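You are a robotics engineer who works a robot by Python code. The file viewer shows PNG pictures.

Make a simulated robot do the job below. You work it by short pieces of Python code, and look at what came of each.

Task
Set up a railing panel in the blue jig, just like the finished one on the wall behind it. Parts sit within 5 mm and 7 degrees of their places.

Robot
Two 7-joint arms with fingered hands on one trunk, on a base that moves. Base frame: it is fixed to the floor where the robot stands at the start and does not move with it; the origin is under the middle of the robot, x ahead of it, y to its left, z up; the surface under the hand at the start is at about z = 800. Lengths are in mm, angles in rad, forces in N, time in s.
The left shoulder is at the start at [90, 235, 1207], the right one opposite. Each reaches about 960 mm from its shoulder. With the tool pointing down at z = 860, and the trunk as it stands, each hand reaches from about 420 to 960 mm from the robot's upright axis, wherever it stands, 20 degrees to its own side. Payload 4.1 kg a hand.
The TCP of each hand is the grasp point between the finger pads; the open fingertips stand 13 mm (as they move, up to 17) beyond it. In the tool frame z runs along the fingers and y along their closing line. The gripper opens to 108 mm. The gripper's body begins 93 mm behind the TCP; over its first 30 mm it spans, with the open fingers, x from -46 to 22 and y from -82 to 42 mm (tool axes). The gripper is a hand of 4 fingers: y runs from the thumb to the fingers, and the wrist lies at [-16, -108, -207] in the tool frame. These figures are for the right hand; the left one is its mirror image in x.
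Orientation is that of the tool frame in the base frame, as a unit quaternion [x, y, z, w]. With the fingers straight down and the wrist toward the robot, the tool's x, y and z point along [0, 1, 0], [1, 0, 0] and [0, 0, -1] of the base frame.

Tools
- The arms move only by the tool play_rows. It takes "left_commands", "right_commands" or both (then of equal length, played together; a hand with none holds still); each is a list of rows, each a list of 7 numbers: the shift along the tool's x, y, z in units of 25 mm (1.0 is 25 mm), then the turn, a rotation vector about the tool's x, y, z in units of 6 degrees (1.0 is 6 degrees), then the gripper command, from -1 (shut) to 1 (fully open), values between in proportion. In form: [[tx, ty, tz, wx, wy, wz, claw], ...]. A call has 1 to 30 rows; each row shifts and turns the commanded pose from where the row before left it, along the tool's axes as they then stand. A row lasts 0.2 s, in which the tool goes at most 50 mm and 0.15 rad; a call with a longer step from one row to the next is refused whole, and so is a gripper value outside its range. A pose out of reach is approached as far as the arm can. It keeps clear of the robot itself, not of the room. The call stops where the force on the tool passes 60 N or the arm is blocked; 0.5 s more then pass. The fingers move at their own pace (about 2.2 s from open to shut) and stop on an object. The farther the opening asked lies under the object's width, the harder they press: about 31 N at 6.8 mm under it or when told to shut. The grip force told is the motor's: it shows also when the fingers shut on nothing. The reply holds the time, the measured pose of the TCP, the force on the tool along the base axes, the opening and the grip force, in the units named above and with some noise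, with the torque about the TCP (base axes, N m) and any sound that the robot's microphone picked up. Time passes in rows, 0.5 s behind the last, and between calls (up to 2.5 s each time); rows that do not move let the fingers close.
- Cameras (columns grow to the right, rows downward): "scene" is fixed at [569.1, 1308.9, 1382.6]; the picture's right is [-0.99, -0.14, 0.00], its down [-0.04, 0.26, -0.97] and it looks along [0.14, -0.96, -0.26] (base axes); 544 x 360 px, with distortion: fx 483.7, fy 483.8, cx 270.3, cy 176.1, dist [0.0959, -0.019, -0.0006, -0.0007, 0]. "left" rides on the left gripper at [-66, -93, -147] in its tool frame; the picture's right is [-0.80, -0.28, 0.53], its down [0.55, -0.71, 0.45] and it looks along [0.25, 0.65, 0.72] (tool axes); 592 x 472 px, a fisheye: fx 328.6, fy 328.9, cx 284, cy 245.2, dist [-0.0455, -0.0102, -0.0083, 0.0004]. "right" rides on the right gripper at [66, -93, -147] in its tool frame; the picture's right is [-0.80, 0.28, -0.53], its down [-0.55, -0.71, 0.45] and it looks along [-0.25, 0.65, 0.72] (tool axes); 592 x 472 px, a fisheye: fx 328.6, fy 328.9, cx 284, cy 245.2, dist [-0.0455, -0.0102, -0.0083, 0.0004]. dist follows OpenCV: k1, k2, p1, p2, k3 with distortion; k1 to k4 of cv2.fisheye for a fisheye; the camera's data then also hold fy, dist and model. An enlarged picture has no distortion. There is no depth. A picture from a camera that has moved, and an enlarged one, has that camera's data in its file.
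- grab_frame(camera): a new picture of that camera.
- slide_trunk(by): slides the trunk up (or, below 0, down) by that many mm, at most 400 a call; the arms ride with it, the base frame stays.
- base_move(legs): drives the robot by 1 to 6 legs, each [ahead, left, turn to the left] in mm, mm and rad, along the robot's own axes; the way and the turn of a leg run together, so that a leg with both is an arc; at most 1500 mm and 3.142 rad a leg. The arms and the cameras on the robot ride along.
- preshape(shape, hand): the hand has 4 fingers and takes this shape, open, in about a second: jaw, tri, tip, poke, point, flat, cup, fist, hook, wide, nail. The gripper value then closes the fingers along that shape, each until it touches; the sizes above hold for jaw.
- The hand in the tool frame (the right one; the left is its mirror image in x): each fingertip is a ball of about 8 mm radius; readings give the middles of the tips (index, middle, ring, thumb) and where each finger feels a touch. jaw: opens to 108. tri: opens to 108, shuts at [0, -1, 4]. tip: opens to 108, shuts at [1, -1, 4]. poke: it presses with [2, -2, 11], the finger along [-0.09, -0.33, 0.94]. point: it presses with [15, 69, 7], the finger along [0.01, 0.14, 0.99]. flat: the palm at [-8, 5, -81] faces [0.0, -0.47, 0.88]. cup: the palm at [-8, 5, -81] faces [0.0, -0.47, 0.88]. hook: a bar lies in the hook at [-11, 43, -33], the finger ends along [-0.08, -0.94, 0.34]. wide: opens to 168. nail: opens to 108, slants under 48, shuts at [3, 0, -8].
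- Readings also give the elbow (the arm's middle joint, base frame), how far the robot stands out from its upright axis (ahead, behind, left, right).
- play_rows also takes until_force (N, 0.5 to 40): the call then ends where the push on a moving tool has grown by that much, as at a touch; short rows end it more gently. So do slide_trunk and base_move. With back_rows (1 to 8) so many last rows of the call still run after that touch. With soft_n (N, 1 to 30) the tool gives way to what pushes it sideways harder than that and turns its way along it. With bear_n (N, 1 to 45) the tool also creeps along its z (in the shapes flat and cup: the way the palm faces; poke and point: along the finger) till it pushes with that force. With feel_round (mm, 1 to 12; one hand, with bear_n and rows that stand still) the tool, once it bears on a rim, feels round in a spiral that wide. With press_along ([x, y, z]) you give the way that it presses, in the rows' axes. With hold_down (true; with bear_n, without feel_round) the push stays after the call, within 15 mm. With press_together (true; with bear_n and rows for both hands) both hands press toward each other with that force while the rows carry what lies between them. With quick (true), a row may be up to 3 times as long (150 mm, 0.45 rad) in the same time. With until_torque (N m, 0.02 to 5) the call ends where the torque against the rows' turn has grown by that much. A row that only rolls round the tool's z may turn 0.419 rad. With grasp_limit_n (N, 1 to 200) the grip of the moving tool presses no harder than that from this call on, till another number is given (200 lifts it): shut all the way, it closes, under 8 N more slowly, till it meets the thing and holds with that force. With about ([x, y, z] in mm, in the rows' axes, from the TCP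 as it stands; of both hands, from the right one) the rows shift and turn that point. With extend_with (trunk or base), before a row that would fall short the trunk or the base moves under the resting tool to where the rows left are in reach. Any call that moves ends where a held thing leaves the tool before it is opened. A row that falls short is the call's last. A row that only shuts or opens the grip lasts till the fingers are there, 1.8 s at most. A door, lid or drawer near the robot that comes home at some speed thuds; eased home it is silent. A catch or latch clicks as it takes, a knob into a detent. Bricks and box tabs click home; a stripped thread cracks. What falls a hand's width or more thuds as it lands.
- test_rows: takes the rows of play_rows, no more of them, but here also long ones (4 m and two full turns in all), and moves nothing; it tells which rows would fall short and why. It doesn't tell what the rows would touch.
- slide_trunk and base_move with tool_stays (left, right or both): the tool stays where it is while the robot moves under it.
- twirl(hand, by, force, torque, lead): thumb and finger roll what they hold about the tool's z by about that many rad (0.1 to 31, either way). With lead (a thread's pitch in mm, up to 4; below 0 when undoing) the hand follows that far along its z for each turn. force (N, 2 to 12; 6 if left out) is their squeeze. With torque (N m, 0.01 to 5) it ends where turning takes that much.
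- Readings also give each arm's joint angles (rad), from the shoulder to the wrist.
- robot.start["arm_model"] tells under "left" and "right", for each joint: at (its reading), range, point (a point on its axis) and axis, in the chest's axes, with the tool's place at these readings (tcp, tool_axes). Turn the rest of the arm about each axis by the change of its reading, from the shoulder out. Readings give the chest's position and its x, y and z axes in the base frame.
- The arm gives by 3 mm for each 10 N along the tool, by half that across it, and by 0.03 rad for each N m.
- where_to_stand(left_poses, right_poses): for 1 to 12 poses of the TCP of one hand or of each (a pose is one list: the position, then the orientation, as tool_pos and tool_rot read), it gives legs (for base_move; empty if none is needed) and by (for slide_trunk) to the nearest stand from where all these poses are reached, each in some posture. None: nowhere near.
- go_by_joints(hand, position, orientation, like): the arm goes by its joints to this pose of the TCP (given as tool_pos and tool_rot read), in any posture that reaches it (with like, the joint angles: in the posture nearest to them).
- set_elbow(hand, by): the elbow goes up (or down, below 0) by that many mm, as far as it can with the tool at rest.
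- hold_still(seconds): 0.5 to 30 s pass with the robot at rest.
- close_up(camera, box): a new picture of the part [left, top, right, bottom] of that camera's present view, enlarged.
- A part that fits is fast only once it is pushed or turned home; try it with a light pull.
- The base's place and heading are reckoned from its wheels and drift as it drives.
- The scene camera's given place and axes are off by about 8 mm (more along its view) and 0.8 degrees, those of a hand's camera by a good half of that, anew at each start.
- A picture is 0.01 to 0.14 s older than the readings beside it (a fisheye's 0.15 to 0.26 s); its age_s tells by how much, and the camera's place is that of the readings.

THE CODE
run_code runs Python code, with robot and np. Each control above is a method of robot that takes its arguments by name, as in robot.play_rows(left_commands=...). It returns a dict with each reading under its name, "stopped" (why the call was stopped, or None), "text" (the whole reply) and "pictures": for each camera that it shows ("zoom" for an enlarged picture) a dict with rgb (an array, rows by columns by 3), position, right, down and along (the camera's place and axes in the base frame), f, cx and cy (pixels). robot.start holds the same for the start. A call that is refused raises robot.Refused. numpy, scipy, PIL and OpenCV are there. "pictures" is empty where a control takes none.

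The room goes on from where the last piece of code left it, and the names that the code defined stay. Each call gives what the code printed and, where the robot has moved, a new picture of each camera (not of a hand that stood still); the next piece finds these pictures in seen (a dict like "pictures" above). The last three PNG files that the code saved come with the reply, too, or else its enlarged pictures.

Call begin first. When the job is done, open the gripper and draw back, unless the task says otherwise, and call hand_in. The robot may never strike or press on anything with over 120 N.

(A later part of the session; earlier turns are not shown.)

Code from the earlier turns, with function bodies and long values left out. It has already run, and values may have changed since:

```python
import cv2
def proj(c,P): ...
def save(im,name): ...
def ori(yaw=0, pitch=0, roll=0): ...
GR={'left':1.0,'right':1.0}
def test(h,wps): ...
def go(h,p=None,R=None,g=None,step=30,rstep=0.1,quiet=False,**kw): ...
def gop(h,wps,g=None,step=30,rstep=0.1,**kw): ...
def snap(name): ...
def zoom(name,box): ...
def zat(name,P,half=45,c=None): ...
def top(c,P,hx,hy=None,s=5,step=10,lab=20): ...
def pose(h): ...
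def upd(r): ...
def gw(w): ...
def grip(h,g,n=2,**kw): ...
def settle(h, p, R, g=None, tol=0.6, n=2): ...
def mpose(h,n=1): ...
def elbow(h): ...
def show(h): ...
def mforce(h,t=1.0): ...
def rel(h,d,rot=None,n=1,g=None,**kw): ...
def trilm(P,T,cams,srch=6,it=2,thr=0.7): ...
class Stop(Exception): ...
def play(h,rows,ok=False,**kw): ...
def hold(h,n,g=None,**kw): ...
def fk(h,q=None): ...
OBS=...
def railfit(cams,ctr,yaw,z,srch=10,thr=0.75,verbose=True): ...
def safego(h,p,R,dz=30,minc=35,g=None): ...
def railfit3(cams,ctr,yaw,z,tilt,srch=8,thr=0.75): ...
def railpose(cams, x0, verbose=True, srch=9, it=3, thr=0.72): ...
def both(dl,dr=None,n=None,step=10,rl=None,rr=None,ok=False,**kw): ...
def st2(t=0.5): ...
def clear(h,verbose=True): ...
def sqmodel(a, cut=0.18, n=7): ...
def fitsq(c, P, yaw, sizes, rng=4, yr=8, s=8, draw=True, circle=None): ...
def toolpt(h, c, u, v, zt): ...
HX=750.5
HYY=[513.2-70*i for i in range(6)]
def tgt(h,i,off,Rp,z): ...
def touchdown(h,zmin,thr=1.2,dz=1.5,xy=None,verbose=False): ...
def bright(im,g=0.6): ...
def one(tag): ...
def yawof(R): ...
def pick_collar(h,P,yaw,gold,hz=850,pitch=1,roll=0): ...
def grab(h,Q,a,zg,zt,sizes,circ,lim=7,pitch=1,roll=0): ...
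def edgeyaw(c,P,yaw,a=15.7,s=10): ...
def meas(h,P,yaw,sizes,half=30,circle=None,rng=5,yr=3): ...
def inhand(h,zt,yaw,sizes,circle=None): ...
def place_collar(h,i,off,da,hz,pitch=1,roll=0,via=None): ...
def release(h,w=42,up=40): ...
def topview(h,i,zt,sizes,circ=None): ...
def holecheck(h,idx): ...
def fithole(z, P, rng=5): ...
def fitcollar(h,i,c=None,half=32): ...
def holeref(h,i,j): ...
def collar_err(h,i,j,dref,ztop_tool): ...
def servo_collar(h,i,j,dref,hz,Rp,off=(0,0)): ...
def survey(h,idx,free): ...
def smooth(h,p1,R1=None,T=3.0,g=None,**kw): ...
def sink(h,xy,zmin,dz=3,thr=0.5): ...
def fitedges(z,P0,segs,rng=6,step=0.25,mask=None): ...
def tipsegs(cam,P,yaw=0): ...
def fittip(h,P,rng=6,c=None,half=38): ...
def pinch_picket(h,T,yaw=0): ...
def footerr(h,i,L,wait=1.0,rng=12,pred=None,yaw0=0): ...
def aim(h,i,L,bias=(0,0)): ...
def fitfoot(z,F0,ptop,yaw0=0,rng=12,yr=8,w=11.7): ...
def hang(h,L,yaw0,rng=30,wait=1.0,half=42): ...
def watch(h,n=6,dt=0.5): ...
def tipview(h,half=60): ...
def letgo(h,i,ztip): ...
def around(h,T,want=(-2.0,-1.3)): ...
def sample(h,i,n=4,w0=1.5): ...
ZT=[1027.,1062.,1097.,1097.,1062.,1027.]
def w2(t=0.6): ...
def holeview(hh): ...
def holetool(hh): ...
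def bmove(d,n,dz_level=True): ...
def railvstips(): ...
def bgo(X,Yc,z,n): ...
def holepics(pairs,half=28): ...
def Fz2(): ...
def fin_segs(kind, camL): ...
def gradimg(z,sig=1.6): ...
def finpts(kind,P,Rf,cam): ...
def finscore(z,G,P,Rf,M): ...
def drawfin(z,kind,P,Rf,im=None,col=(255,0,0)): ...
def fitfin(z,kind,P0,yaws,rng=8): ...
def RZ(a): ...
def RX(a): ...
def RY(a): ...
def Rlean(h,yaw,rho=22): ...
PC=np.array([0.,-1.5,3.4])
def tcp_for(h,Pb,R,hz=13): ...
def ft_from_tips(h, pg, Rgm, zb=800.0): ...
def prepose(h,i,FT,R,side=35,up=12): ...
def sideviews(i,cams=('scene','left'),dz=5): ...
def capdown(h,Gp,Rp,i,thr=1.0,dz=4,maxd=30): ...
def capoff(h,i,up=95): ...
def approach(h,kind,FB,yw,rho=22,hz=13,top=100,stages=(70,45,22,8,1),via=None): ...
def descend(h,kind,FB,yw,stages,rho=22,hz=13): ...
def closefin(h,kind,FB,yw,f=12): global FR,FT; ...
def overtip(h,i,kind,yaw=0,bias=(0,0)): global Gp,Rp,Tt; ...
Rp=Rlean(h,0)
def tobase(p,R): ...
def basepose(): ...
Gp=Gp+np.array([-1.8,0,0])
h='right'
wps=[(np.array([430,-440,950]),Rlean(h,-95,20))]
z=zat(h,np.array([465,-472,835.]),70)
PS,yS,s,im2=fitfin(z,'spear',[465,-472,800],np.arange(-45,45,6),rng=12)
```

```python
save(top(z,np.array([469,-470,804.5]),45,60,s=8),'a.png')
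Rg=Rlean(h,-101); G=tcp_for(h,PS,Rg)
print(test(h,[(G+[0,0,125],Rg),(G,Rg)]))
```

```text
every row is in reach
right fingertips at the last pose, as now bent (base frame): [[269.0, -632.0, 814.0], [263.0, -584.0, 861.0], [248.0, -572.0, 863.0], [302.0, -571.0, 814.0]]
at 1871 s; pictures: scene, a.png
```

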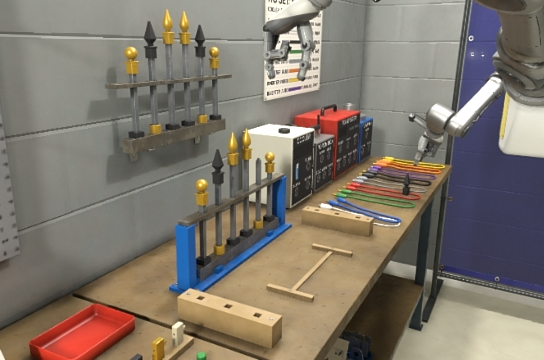

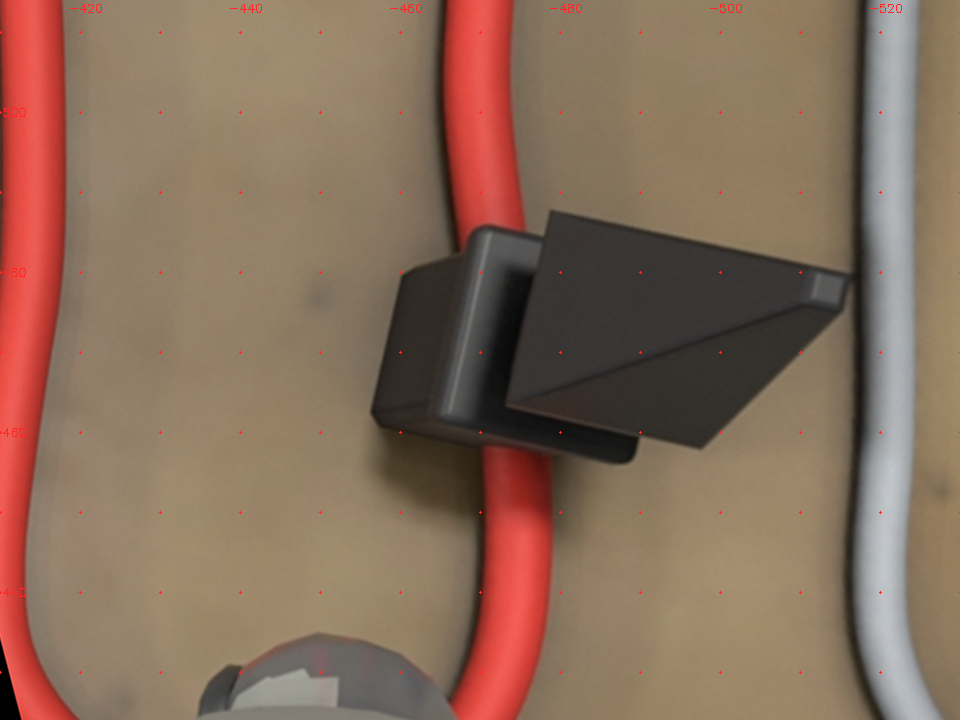

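```python
FB=PS.copy()
Rg,G,P,y2,im=approach(h,'spear',FB,-101,top=125,stages=(85,60),hz=14.5)
print(P)
FB=np.array([(P[0]+FB[0])/2,(P[1]+FB[1])/2,800])
Rg,G,P,y2,im=descend(h,'spear',FB,-101,(38,20,8,1),hz=14.5)
save(im,'a.png'); print(G,pose(h)[0]); p,R=pose(h); print('pinch centre',p+R@PC,'finial',P)
```

```text
right: p=[ 465.8 -470.7  944.5] ypr=-101.3,0.2,22.0 F=[-0.6  0.5  0.1] T=[-0.    0.01 -0.02] w=53.2 gf=0.0 elb=[ 156. -520. 1300.] stop=None
85 [ 467.68 -472.27  901.9 ] [-0.21 -0.1  -0.14] None None [ 470.3 -470.7  800. ] -103.0 0.38
60 [ 469.44 -469.75  877.5 ] [-0.14 -0.25  0.04] None None [ 469.3 -471.1  800. ] -102.0 0.34
[ 469.3 -471.1  800. ]
38 [ 466.04 -470.63  855.8 ] [-0.32 -0.07  0.32] None None [ 469.55 -471.4   800.  ] -103.0 0.35
20 [ 468.66 -472.67  838.7 ] [0.17 0.29 0.  ] None None [ 468.55 -469.7   800.  ] -103.0 0.33
8 [ 467.86 -471.89  823.7 ] [-0.02 -0.59 -0.15] None None [ 470.15 -471.    800.  ] -103.0 0.36
1 [ 468.14 -469.67  819.3 ] [-0.33  0.13  0.13] None None [ 469.85 -470.7   800.  ] -103.0 0.37
[ 467.61 -471.63  817.65] [ 468.14 -469.67  819.3 ]
pinch centre [ 469.67 -468.44  816.14] finial [ 469.85 -470.7   800.  ]
at 1882 s; pictures: scene, right, a.png
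```

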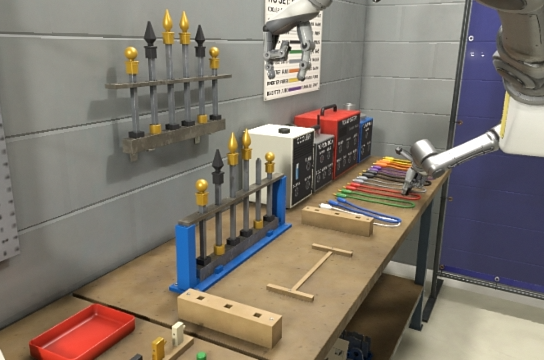

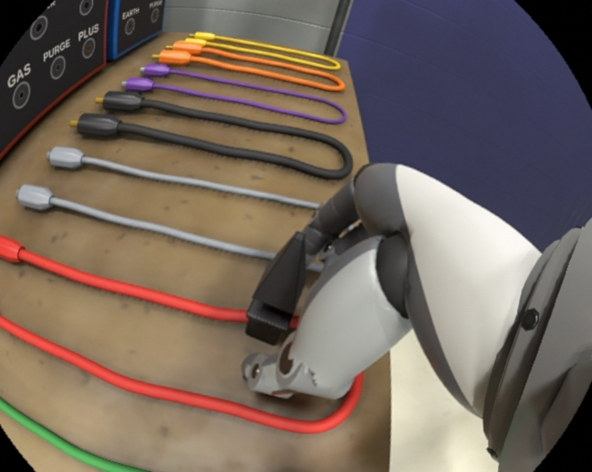

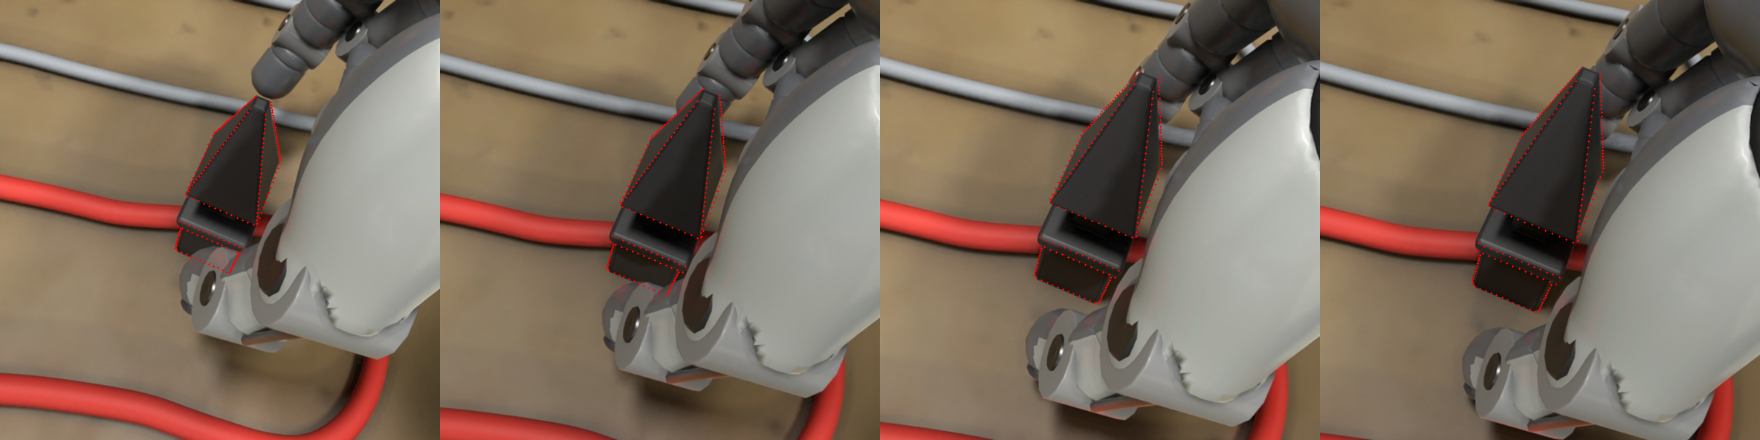

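```python
Rg=Rlean(h,-102.5); G=tcp_for(h,np.array([469.8,-470.6,800]),Rg,14.5)
go(h,G,Rg,step=2)
p,R=pose(h); print('pinch centre',p+R@PC)
save(closefin(h,'spear',np.array([469.8,-470.6,800]),-103),'a.png')
```

```text
right: p=[ 466.4 -473.5  818.6] ypr=-102.2,0.1,22.0 F=[ 0.7  0.6 -0.3] T=[ 0.03 -0.01  0.03] w=53.2 gf=0.1 elb=[  94. -451. 1107.] stop=None
pinch centre [ 467.96 -472.28  815.44]
    [1.1, 12.4, 4.5] [-0.3, -19.3, 1.9] w 17.7 f 12.0 F [0.31, -0.23, 0.22] [1.7, 7.6, 4.1] [-0.8, -12.7, 3.6]
[ 466.78 -471.85  817.2 ] [ 469.2 -472.6  800. ] -102.0 0.31834027471007975
finial in tool [-4.1   0.15 16.89] tips mid [ 0.4  -3.45  3.2 ]
    [1.9, 13.0, 4.2] [-0.4, -19.2, 3.0] w 17.2 f 12.1 F [-0.11, 0.54, -0.86] [1.1, 8.1, 3.9] [-0.6, -13.0, 3.1]
    [0.9, 13.4, 4.4] [-0.4, -19.2, 3.0] w 17.7 f 11.5 F [-0.04, 0.02, -1.02] [1.1, 8.3, 4.1] [-0.5, -12.6, 3.7]
at 1890 s; pictures: scene, right, a.png
```

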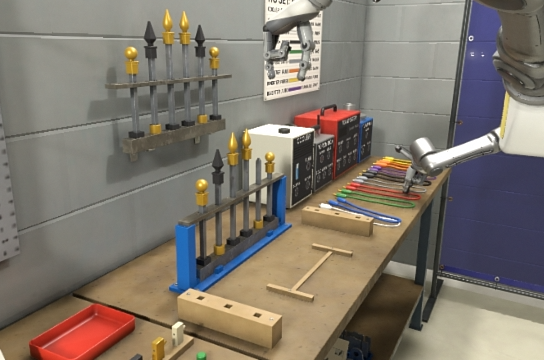

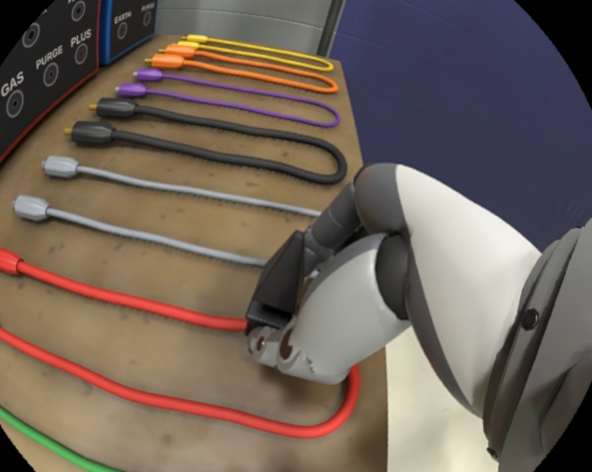

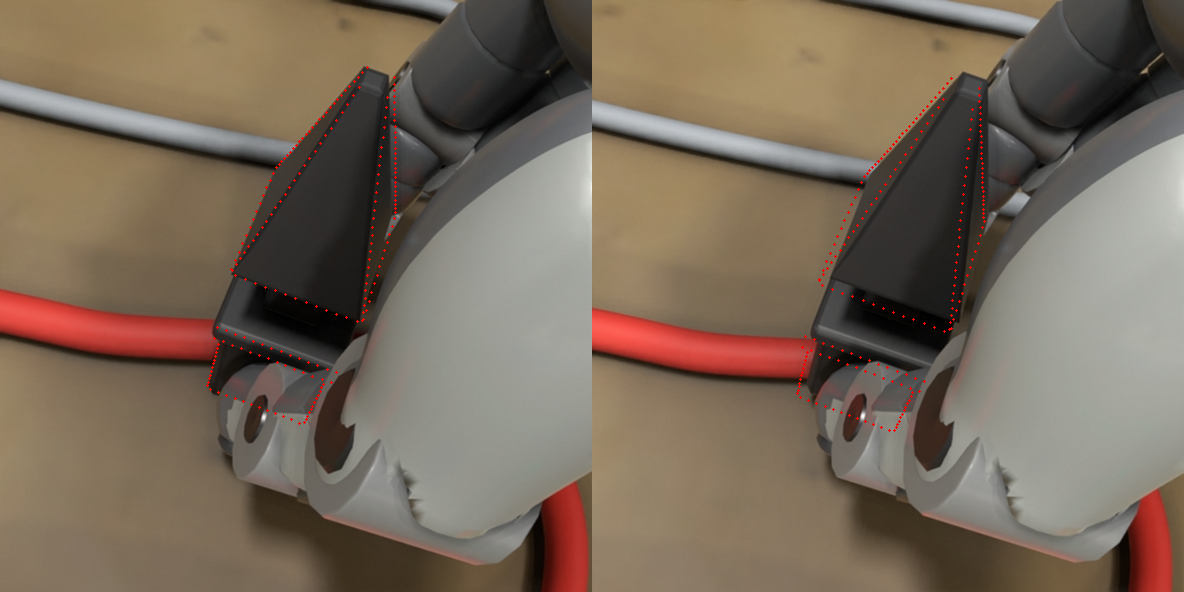

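```python
p,R=pose(h)
print(test(h,[(p+np.array([30,10,180]),R),(np.array([600,-100,1110]),Rlean(h,-20)),(np.array([635,198,1100]),Rlean(h,-2))]))
smooth(h,p+np.array([30,10,180]),None,T=3.2)
smooth(h,np.array([600,-100,1110]),Rlean(h,-20),T=6.0)
save(overtip(h,4,'spear',-1.5,(-1.0,0.5)),'a.png')
```

```text
every row is in reach
right fingertips at the last pose, as now bent (base frame): [[679.0, -30.0, 1100.0], [651.0, -56.0, 1158.0], [643.0, -74.0, 1158.0], [648.0, -20.0, 1100.0]]
    [0.9, 13.4, 4.4] [-1.2, -18.6, 1.5] w 17.6 f 11.9 F [0.02, 0.05, -0.75] [1.3, 7.7, 4.0] [-1.1, -12.6, 2.9]
   clear right [(80, 'palm', 'P5'), (102, 'palm', 'P3'), (104, 'palm', 'P4')]
tip [ 751.75  232.2  1062.  ] 0.6758689276125687
base [ 750.09  199.35 1074.71]
base [ 751.28  233.15 1067.7 ]
at 1911 s; pictures: scene, right, a.png
```

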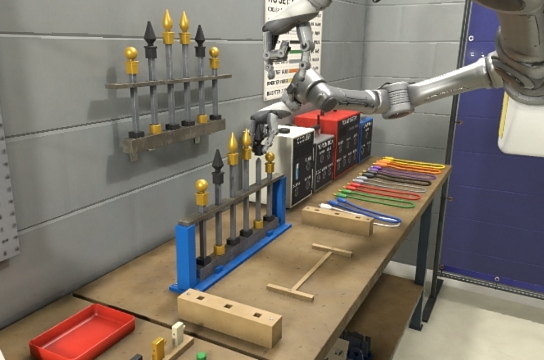

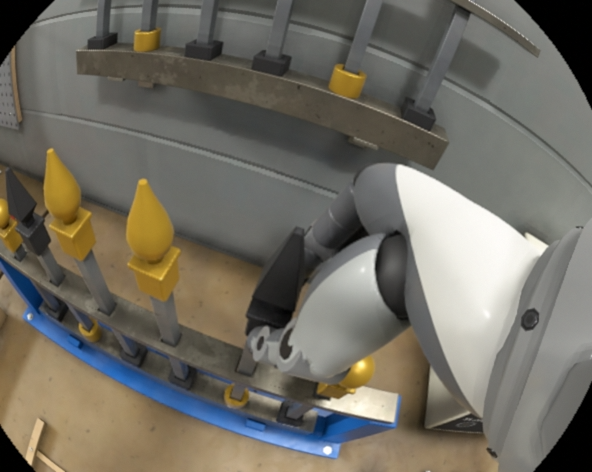

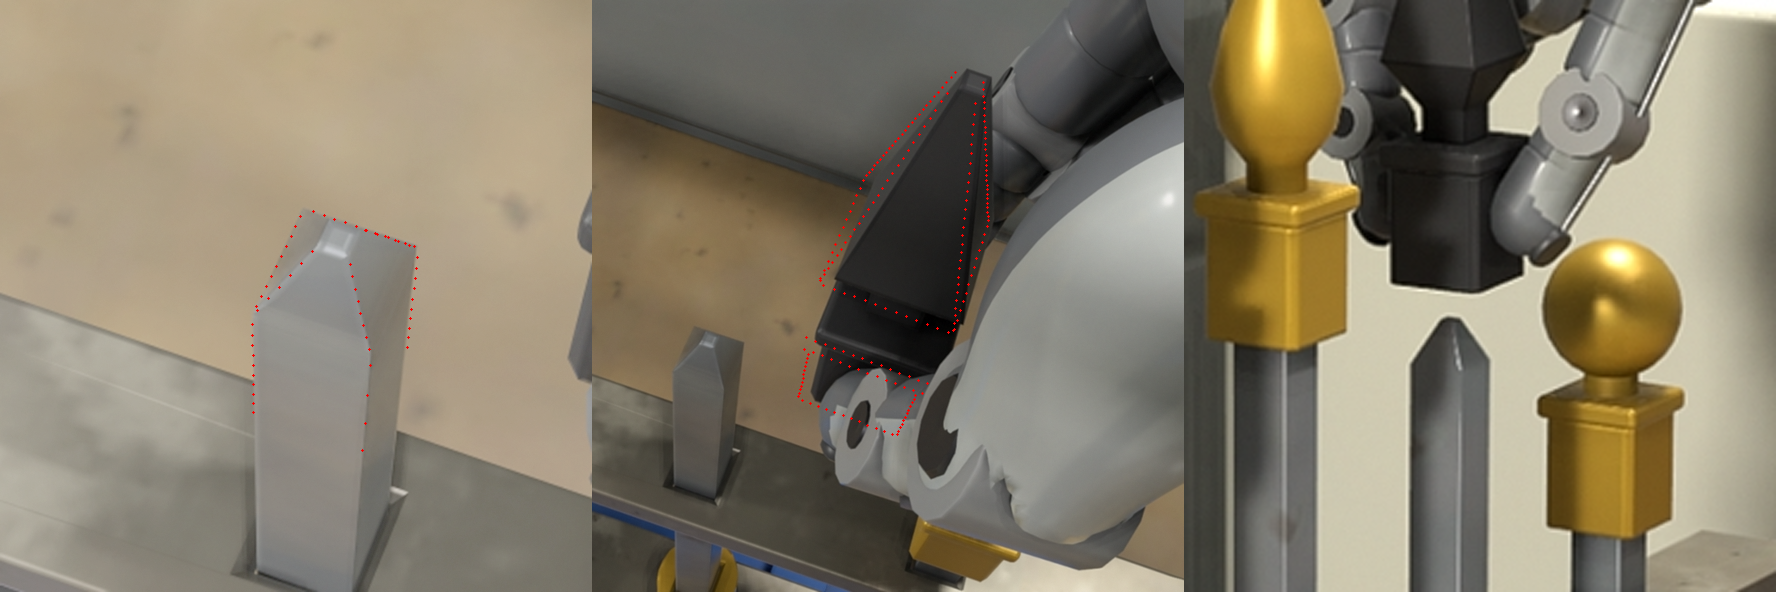

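```python
Gp=Gp+np.array([0.7,1.7,0])
rel(h,[0.3,1.4,0],n=2)
r=capdown(h,Gp,Rp,4,maxd=31)
save(np.hstack(sideviews(4,('scene',),5)+[zat(h,pose(h)[0],90)['rgb']]),'a.png')
```

```text
[2.2 0.6 2.3] [ 0.5 -0.2 -0.7]
    [ 0.3  0.2 -3. ] [ 0.  -0.3 -0.4]
    [ 0.6  2.5 -5.7] [-0.2 -0.1 -0.3]
    [ 1.4  1.6 -9.7] [ 0.  -0.5 -0.9]
    [  0.8  -0.3 -13.9] [ 0.4  0.6 -0.4]
    [ -0.6   0.9 -19.1] [-0.   0.4 -0.6]
    [  1.4  -0.3 -20.2] [ 0.1  0.  -1. ]
    [  2.2   1.7 -22.9] [-0.1 -0.3 -0.1]
    [  0.3   1.3 -25.4] [ 0.1 -0.4 -0.2]
    [  1.1   2.  -26.4] [ 0.  -0.2  3.6]
at 1926 s; pictures: scene, right, a.png
```

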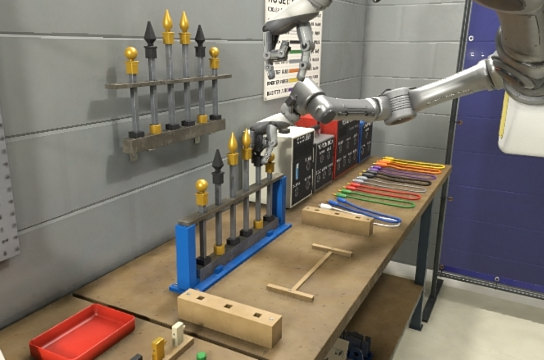

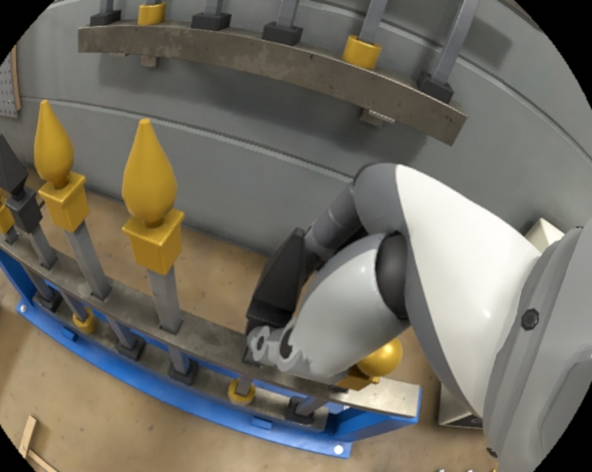

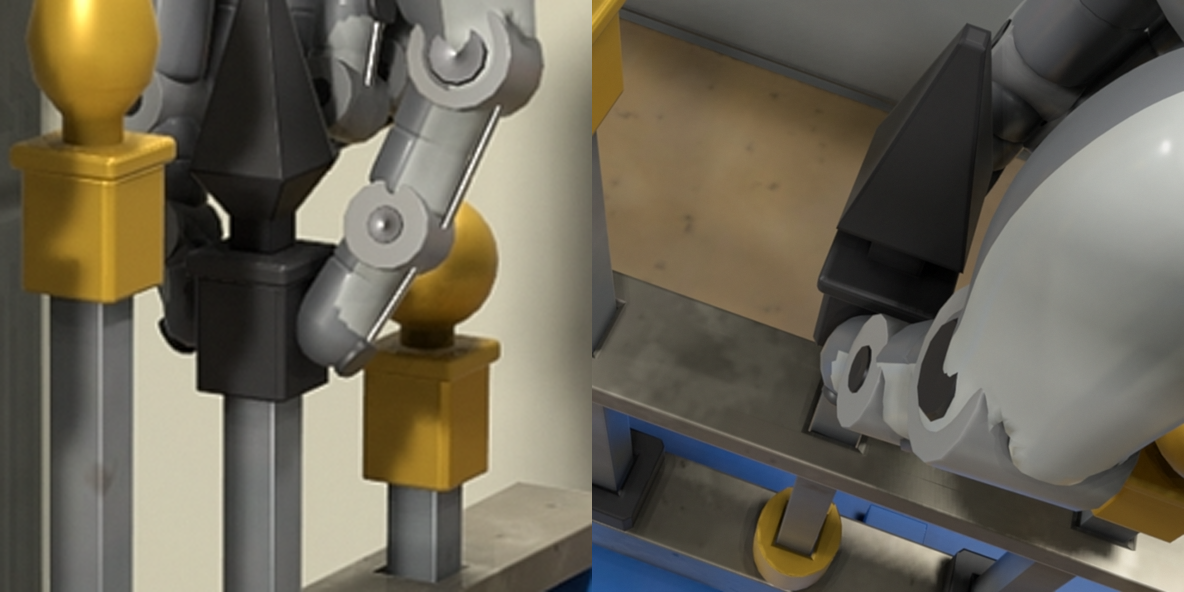

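```python
capoff(h,4,112)
OBS['P4']=(750.5,HYY[4],1124,13)
gop(h,[(np.array([630,190,1180]),Rlean(h,-2,20)),(np.array([540,-120,1200]),Rlean(h,-5,0))])
zz=zoom('scene',[95,0,310,300]); print(zz['rgb'].shape)
z1=zoom('scene',[140,120,320,300]); z2=zoom('scene',[80,0,260,170])
save(np.hstack([cv2.resize(z['rgb'],None,fx=1.6,fy=1.6,interpolation=cv2.INTER_CUBIC) for z in (z1,z2)]),'a.png')
```

```text
52.5 None
right: p=[ 755.3  232.6 1163.9] ypr=-1.5,0.0,21.8 F=[0.6 0.3 0.1] T=[ 0.03  0.02 -0.01] w=52.5 gf=0.1 elb=[ 473. -140. 1250.] stop=None
right: p=[ 541.7 -120.6 1198.3] ypr=-5.0,-0.3,-0.1 F=[ 0.4 -0.6 -0.6] T=[-0.01  0.01  0.01] w=52.5 gf=0.2 elb=[ 331. -437. 1302.] stop=None
(358, 544, 3)
at 1937 s; pictures: scene, right, a.png
```

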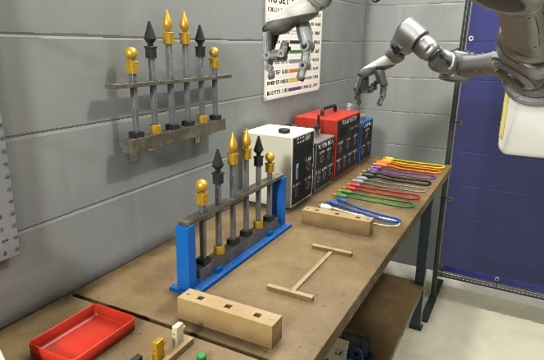

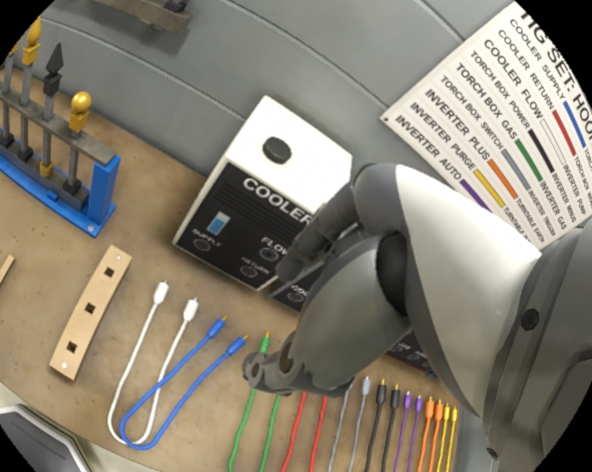

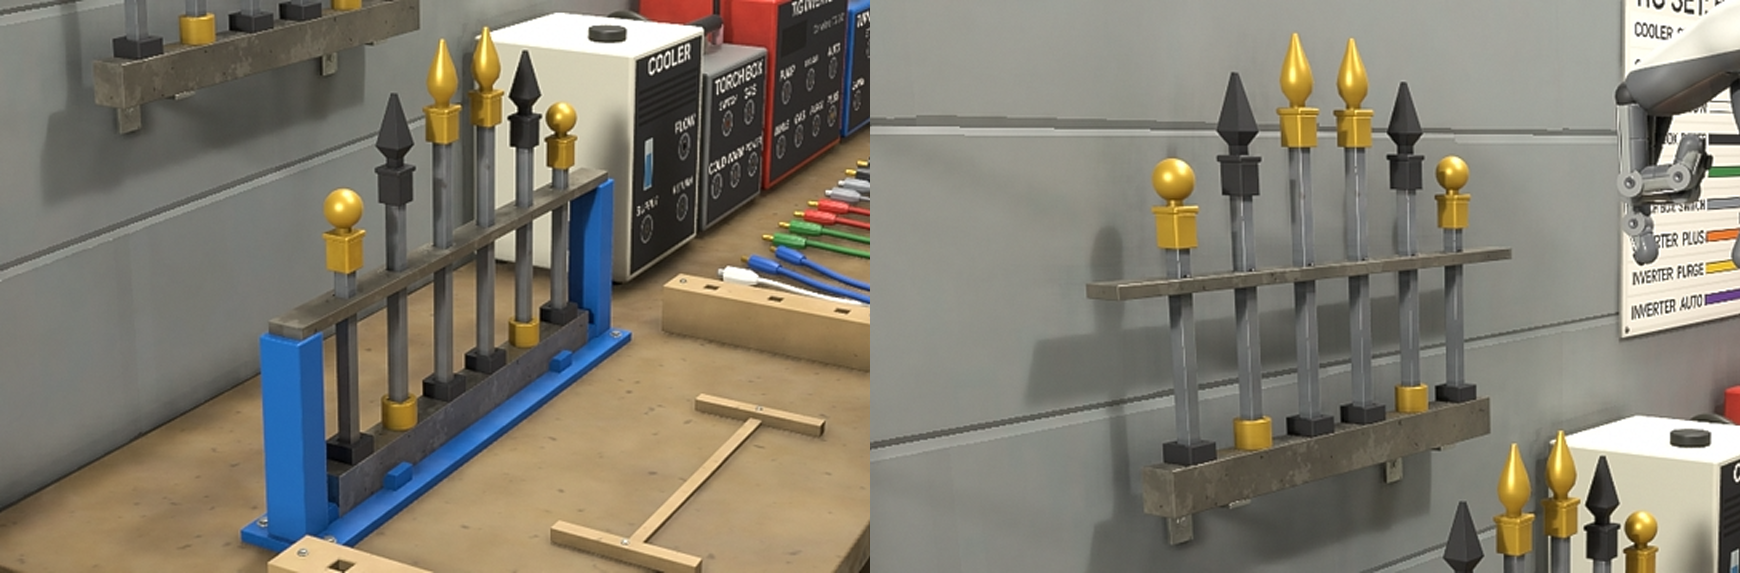

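```python
def front(z,X,Y0,Y1,Z0,Z1,s=1.6):
    ys=np.arange(Y0,Y1,-1/s); zs=np.arange(Z1,Z0,-1/s)
    YY,ZZ=np.meshgrid(ys,zs); P=np.stack([np.full(YY.size,X),YY.ravel(),ZZ.ravel()],1)
    q=proj(z,P).astype(np.float32)
    return cv2.remap(z['rgb'],q[:,0].reshape(YY.shape),q[:,1].reshape(YY.shape),cv2.INTER_CUBIC)
wps=[(np.array([520,430,1230]),ori(-12,0,0))]
print(test('left',wps)); gop('left',wps)
upd(robot.hold_still(seconds=0.7))
c=snap('left')
zp=zat('left',np.array([750.5,338,1000.]),165,c=c)
a=front(zp,750.5,608,68,790,1180)
ims=[]
kinds=['ball','spear','flame','flame','spear','ball']
for i in range(6):
    P0=np.array([HX,HYY[i],ZT[i]-27.])
    z=zat('left',P0+[0,0,38],50,c=c)
    P,yw,s,im=fitfin(z,kinds[i],P0,[-6,0,6],rng=6); print(i,kinds[i],np.round(P-P0,1),yw,round(s,2)); ims.append(cv2.resize(im,(290,290)))
save(np.hstack(ims),'b.png')
z1=zoom('scene',[150,115,310,300]); z2=zoom('scene',[90,0,250,170])
A=front(z1,750.5,608,68,790,1180); B=front(z2,946,608,68,1100,1490)
save(np.hstack([A,B]),'a.png'); save(a,'c.png')
```

```text
every row is in reach
left fingertips at the last pose, as now bent (base frame): [[662.0, 213.0, 1225.0], [635.0, 241.0, 1281.0], [641.0, 258.0, 1290.0], [606.0, 251.0, 1227.0]]
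left: p=[ 516.3  431.4 1230.3] ypr=-12.0,-0.4,-0.0 F=[-0.5 -0.4 -1.1] T=[-0.03 -0.01 -0.01] w=52.0 gf=0.0 elb=[ 152.  691. 1475.] stop=None
0 ball [1.  0.3 0. ] 0.0 0.23
1 spear [1.2 0.3 0. ] -1.0 0.24
2 flame [0.7 0.  0. ] -5.0 0.32
3 flame [0.  1.6 0. ] -2.0 0.34
4 spear [1.6 1.7 0. ] -4.0 0.44
5 ball [1.7 1.7 0. ] -7.0 0.37
at 1939 s; pictures: scene, left, b.png, a.png, c.png
```

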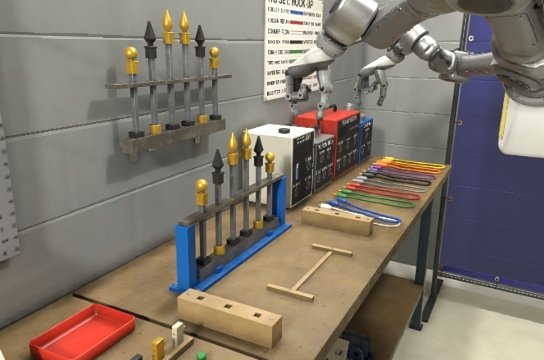

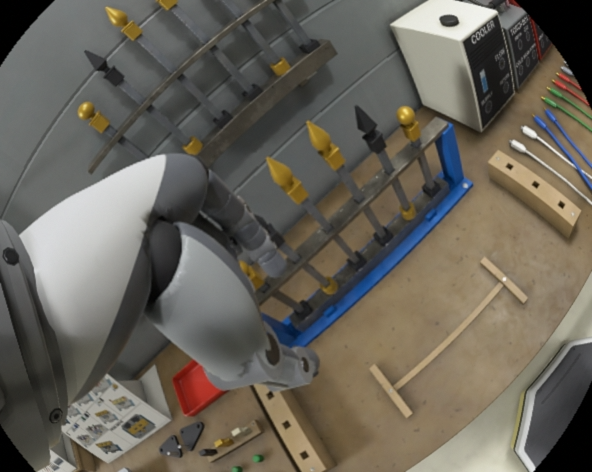

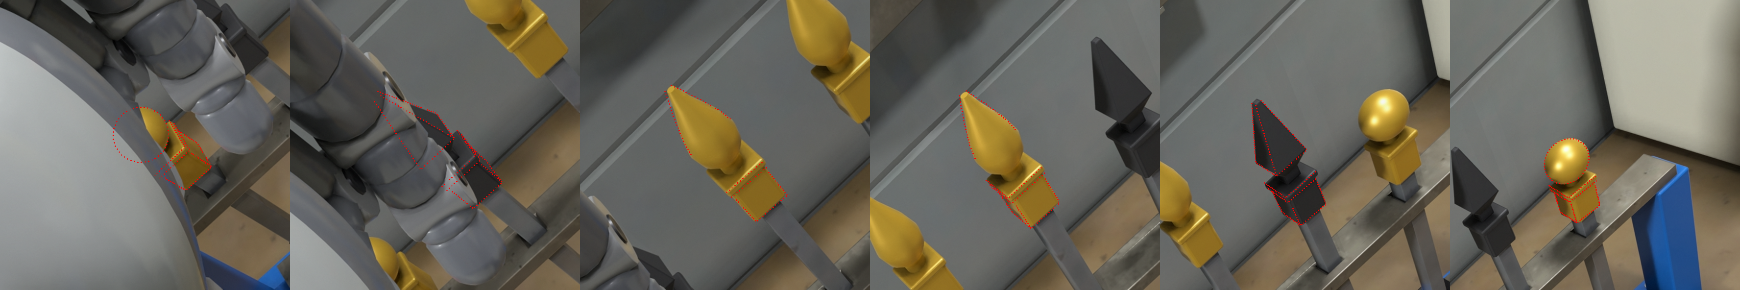

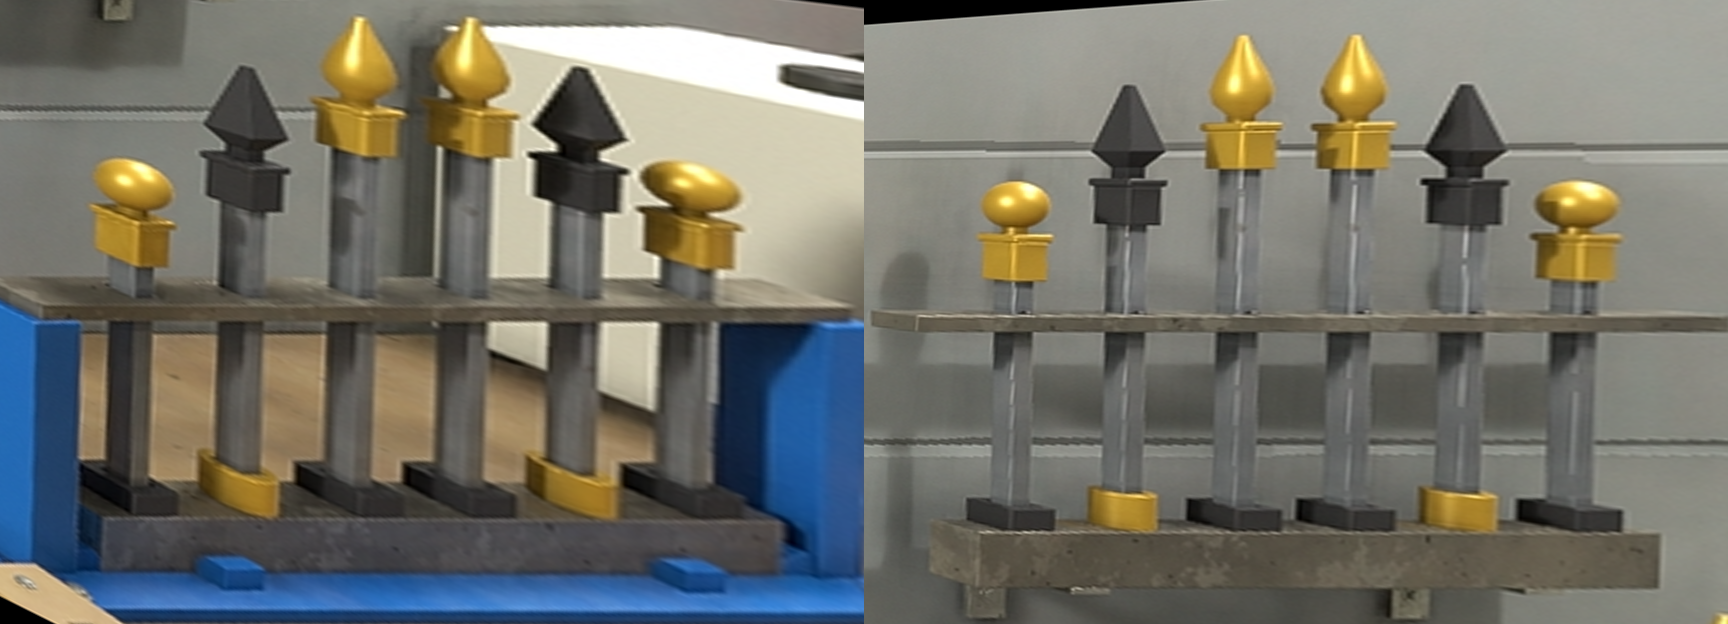

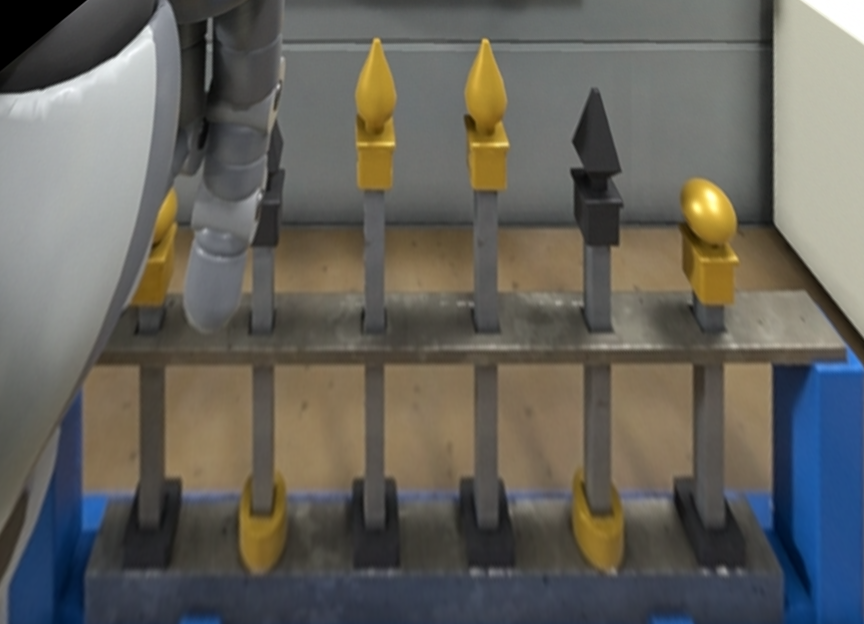

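```python
ims=[]
for Yh,idx in ((590,(0,1)),(450,(2,3)),(320,(4,5))):
    wps=[(np.array([720,Yh,1235]),ori(0,0,0))]
    t=robot.test_rows if False else None
    gop('left',wps)
    upd(robot.hold_still(seconds=0.7)); c=snap('left')
    for i in idx:
        P0=np.array([HX,HYY[i],ZT[i]-27.])
        z=zat('left',P0+[0,0,30],40,c=c)
        P,yw,s,im=fitfin(z,kinds[i],P0,[-4,0,4],rng=5); print(i,kinds[i],np.round(P-P0,1),yw,round(s,2))
        o=top(z,P+[0,0,26.5],22,22,s=10,step=5,lab=100)
        ims.append(np.vstack([cv2.resize(im,(290,290)),cv2.resize(o,(290,290))]))
save(np.hstack(ims),'a.png')
```

```text
left: p=[ 721.2  589.9 1234.8] ypr=-0.0,0.5,-0.1 F=[ 0.7  0.6 -0.4] T=[ 0.    0.02 -0.01] w=52.0 gf=0.1 elb=[ 266.  652. 1482.] stop=None
0 ball [0. 0. 0.] -3.0 0.31
1 spear [0.3 0.3 0. ] -2.0 0.38
left: p=[ 719.1  448.8 1236. ] ypr=0.2,-0.1,-0.1 F=[-0.5 -0.4 -0.1] T=[-0.01 -0.    0.04] w=52.0 gf=0.0 elb=[ 306.  626. 1494.] stop=None
2 flame [ 0.7 -0.6  0. ] -4.0 0.21
3 flame [0.  0.4 0. ] -4.0 0.24
left: p=[ 721.2  320.8 1233.2] ypr=-0.3,-0.2,-0.0 F=[-0.  -0.5 -0.2] T=[ 0.04 -0.03  0.  ] w=52.0 gf=0.1 elb=[ 363.  568. 1512.] stop=None
4 spear [ 1.7 -0.3  0. ] 0.0 0.38
5 ball [1.3 0.3 0. ] -2.0 0.37
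at 1948 s; pictures: scene, left, a.png
```

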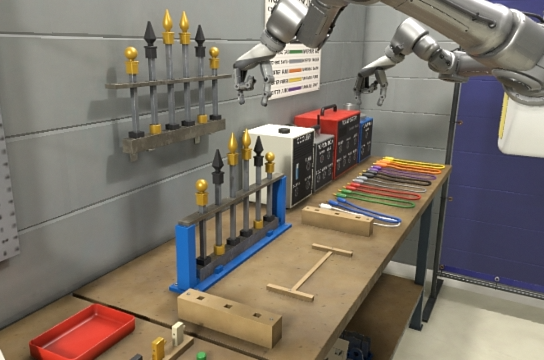

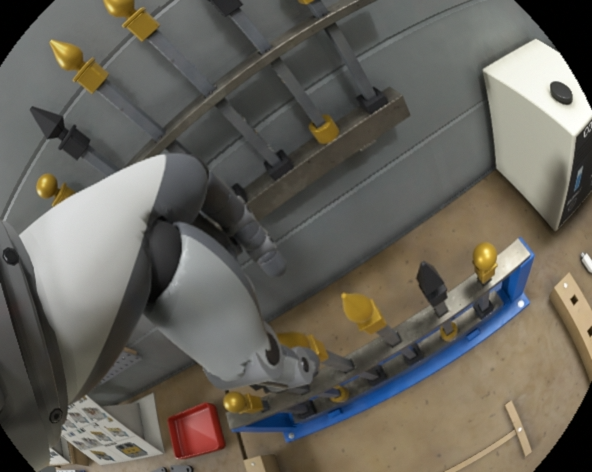

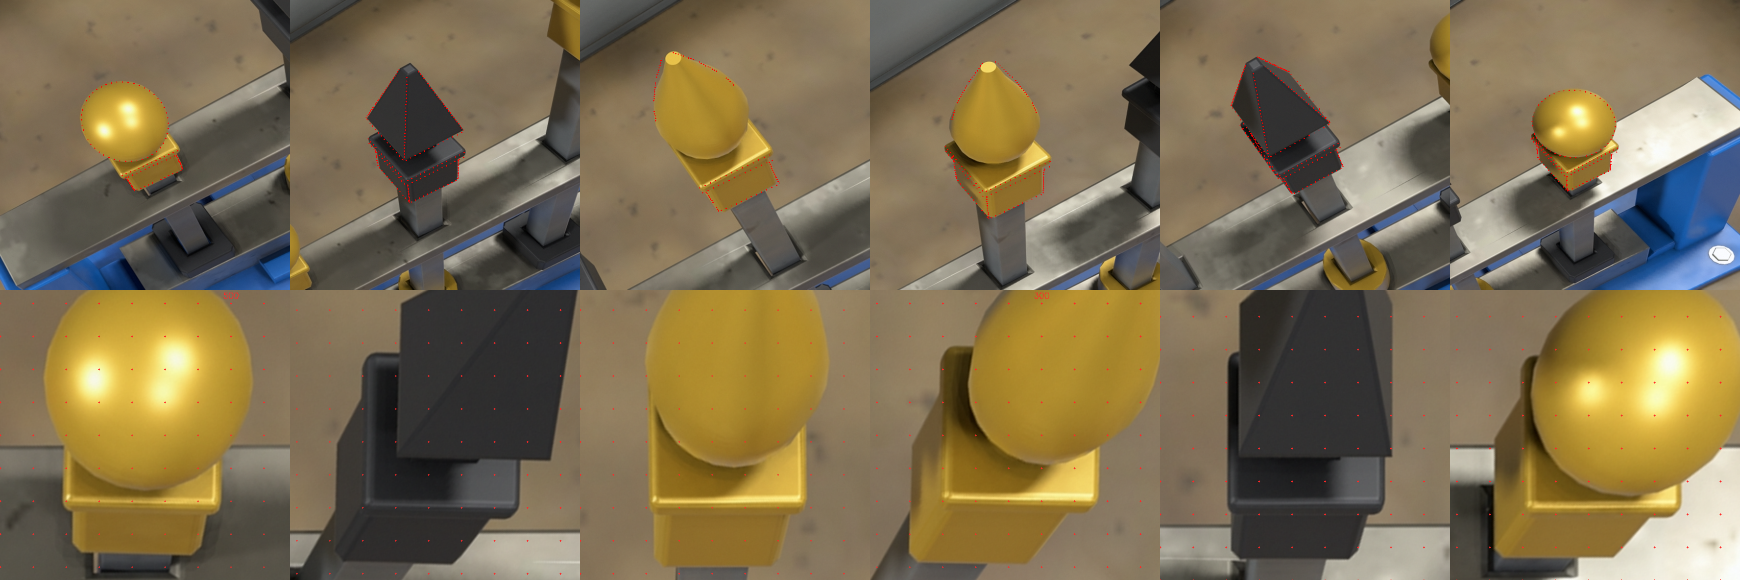

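```python
gop('left',[(np.array([600,420,1250]),ori(0,0,0)),(np.array([500,560,1230]),ori(0,0,0))])
GR['left']=GR['right']=1
rows=[[0,0,0,0,0,0,1]]*8
r=robot.play_rows(left_commands=rows,right_commands=rows); upd(r); print(r['stopped'])
upd(robot.hold_still(seconds=3)); show('left'); show('right')
c=snap('left')
zp=zat('left',np.array([750.5,338,930.]),150,c=c)
z1=zoom('scene',[150,115,310,300])
z2=zat('left',np.array([750.5,443,840.]),55,c=c); z3=zat('left',np.array([750.5,233,840.]),45,c=c)
save(np.hstack([zp['rgb'],bright(z2['rgb']),bright(z3['rgb'])]),'a.png'); save(cv2.resize(z1['rgb'],None,fx=2,fy=2,interpolation=cv2.INTER_CUBIC),'b.png')
```

```text
left: p=[ 499.3  558.  1231.3] ypr=0.2,0.1,0.2 F=[-1.  -0.   0.3] T=[ 0.01 -0.01 -0.02] w=52.0 gf=0.0 elb=[  68.  699. 1445.] stop=None
None
left: p=[ 499.5  557.8 1231.3] ypr=0.2,0.1,0.2 F=[ 0.3 -0.4 -1.1] T=[-0.    0.01 -0.02] w=99.8 gf=0.0 elb=[  68.  699. 1445.] stop=None
right: p=[ 542.  -121.  1197.7] ypr=-5.0,-0.3,-0.1 F=[-0.2  0.2  0.9] T=[-0.   -0.02 -0.01] w=105.2 gf=0.0 elb=[ 332. -442. 1301.] stop=None
at 1961 s; pictures: scene, right, left, a.png, b.png
```

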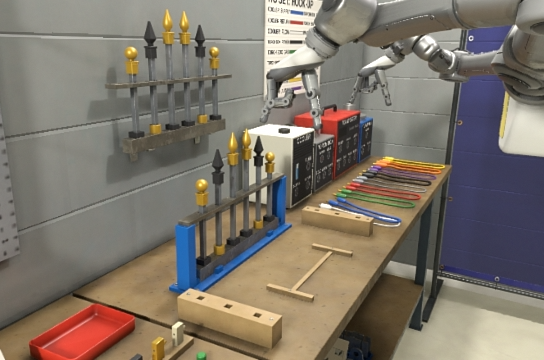

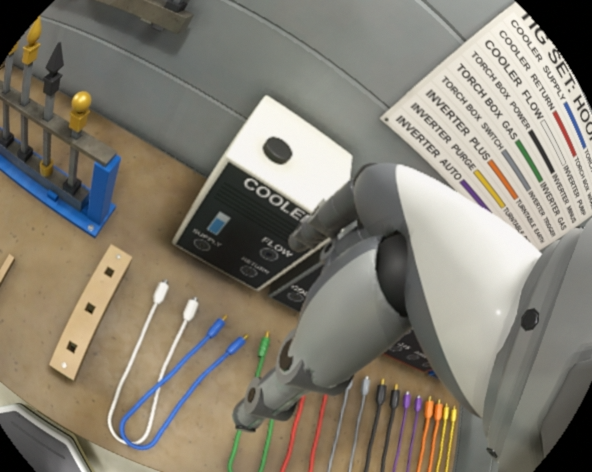

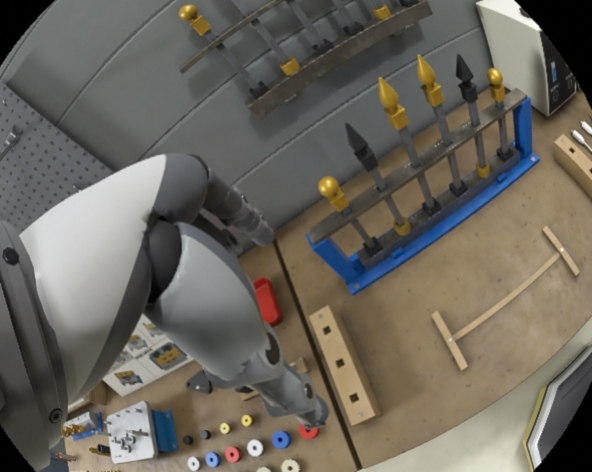

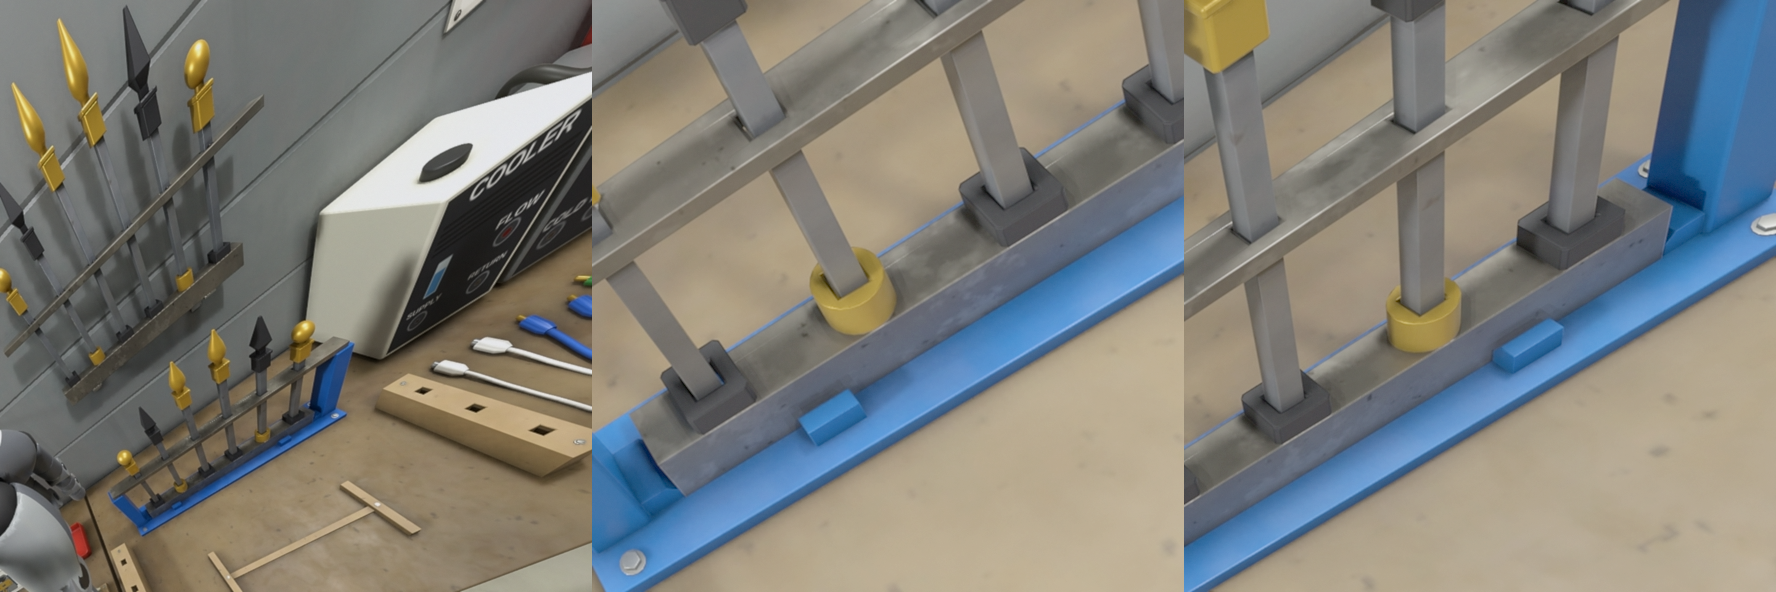

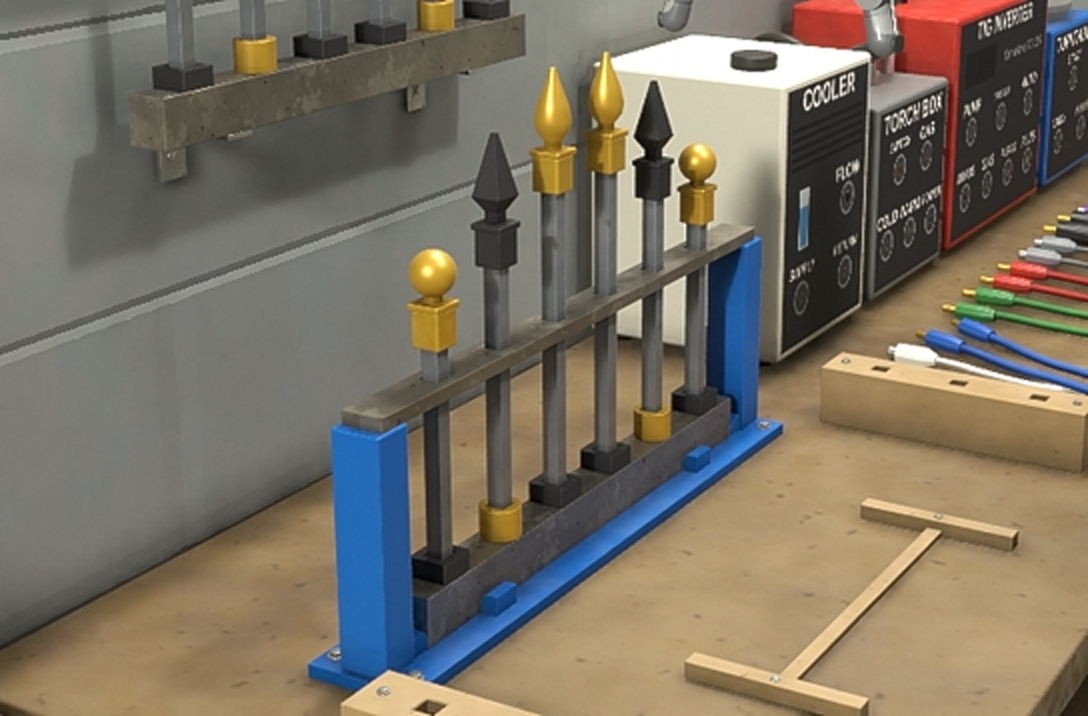

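Request:
hand_in()

```text
Handed in.
```

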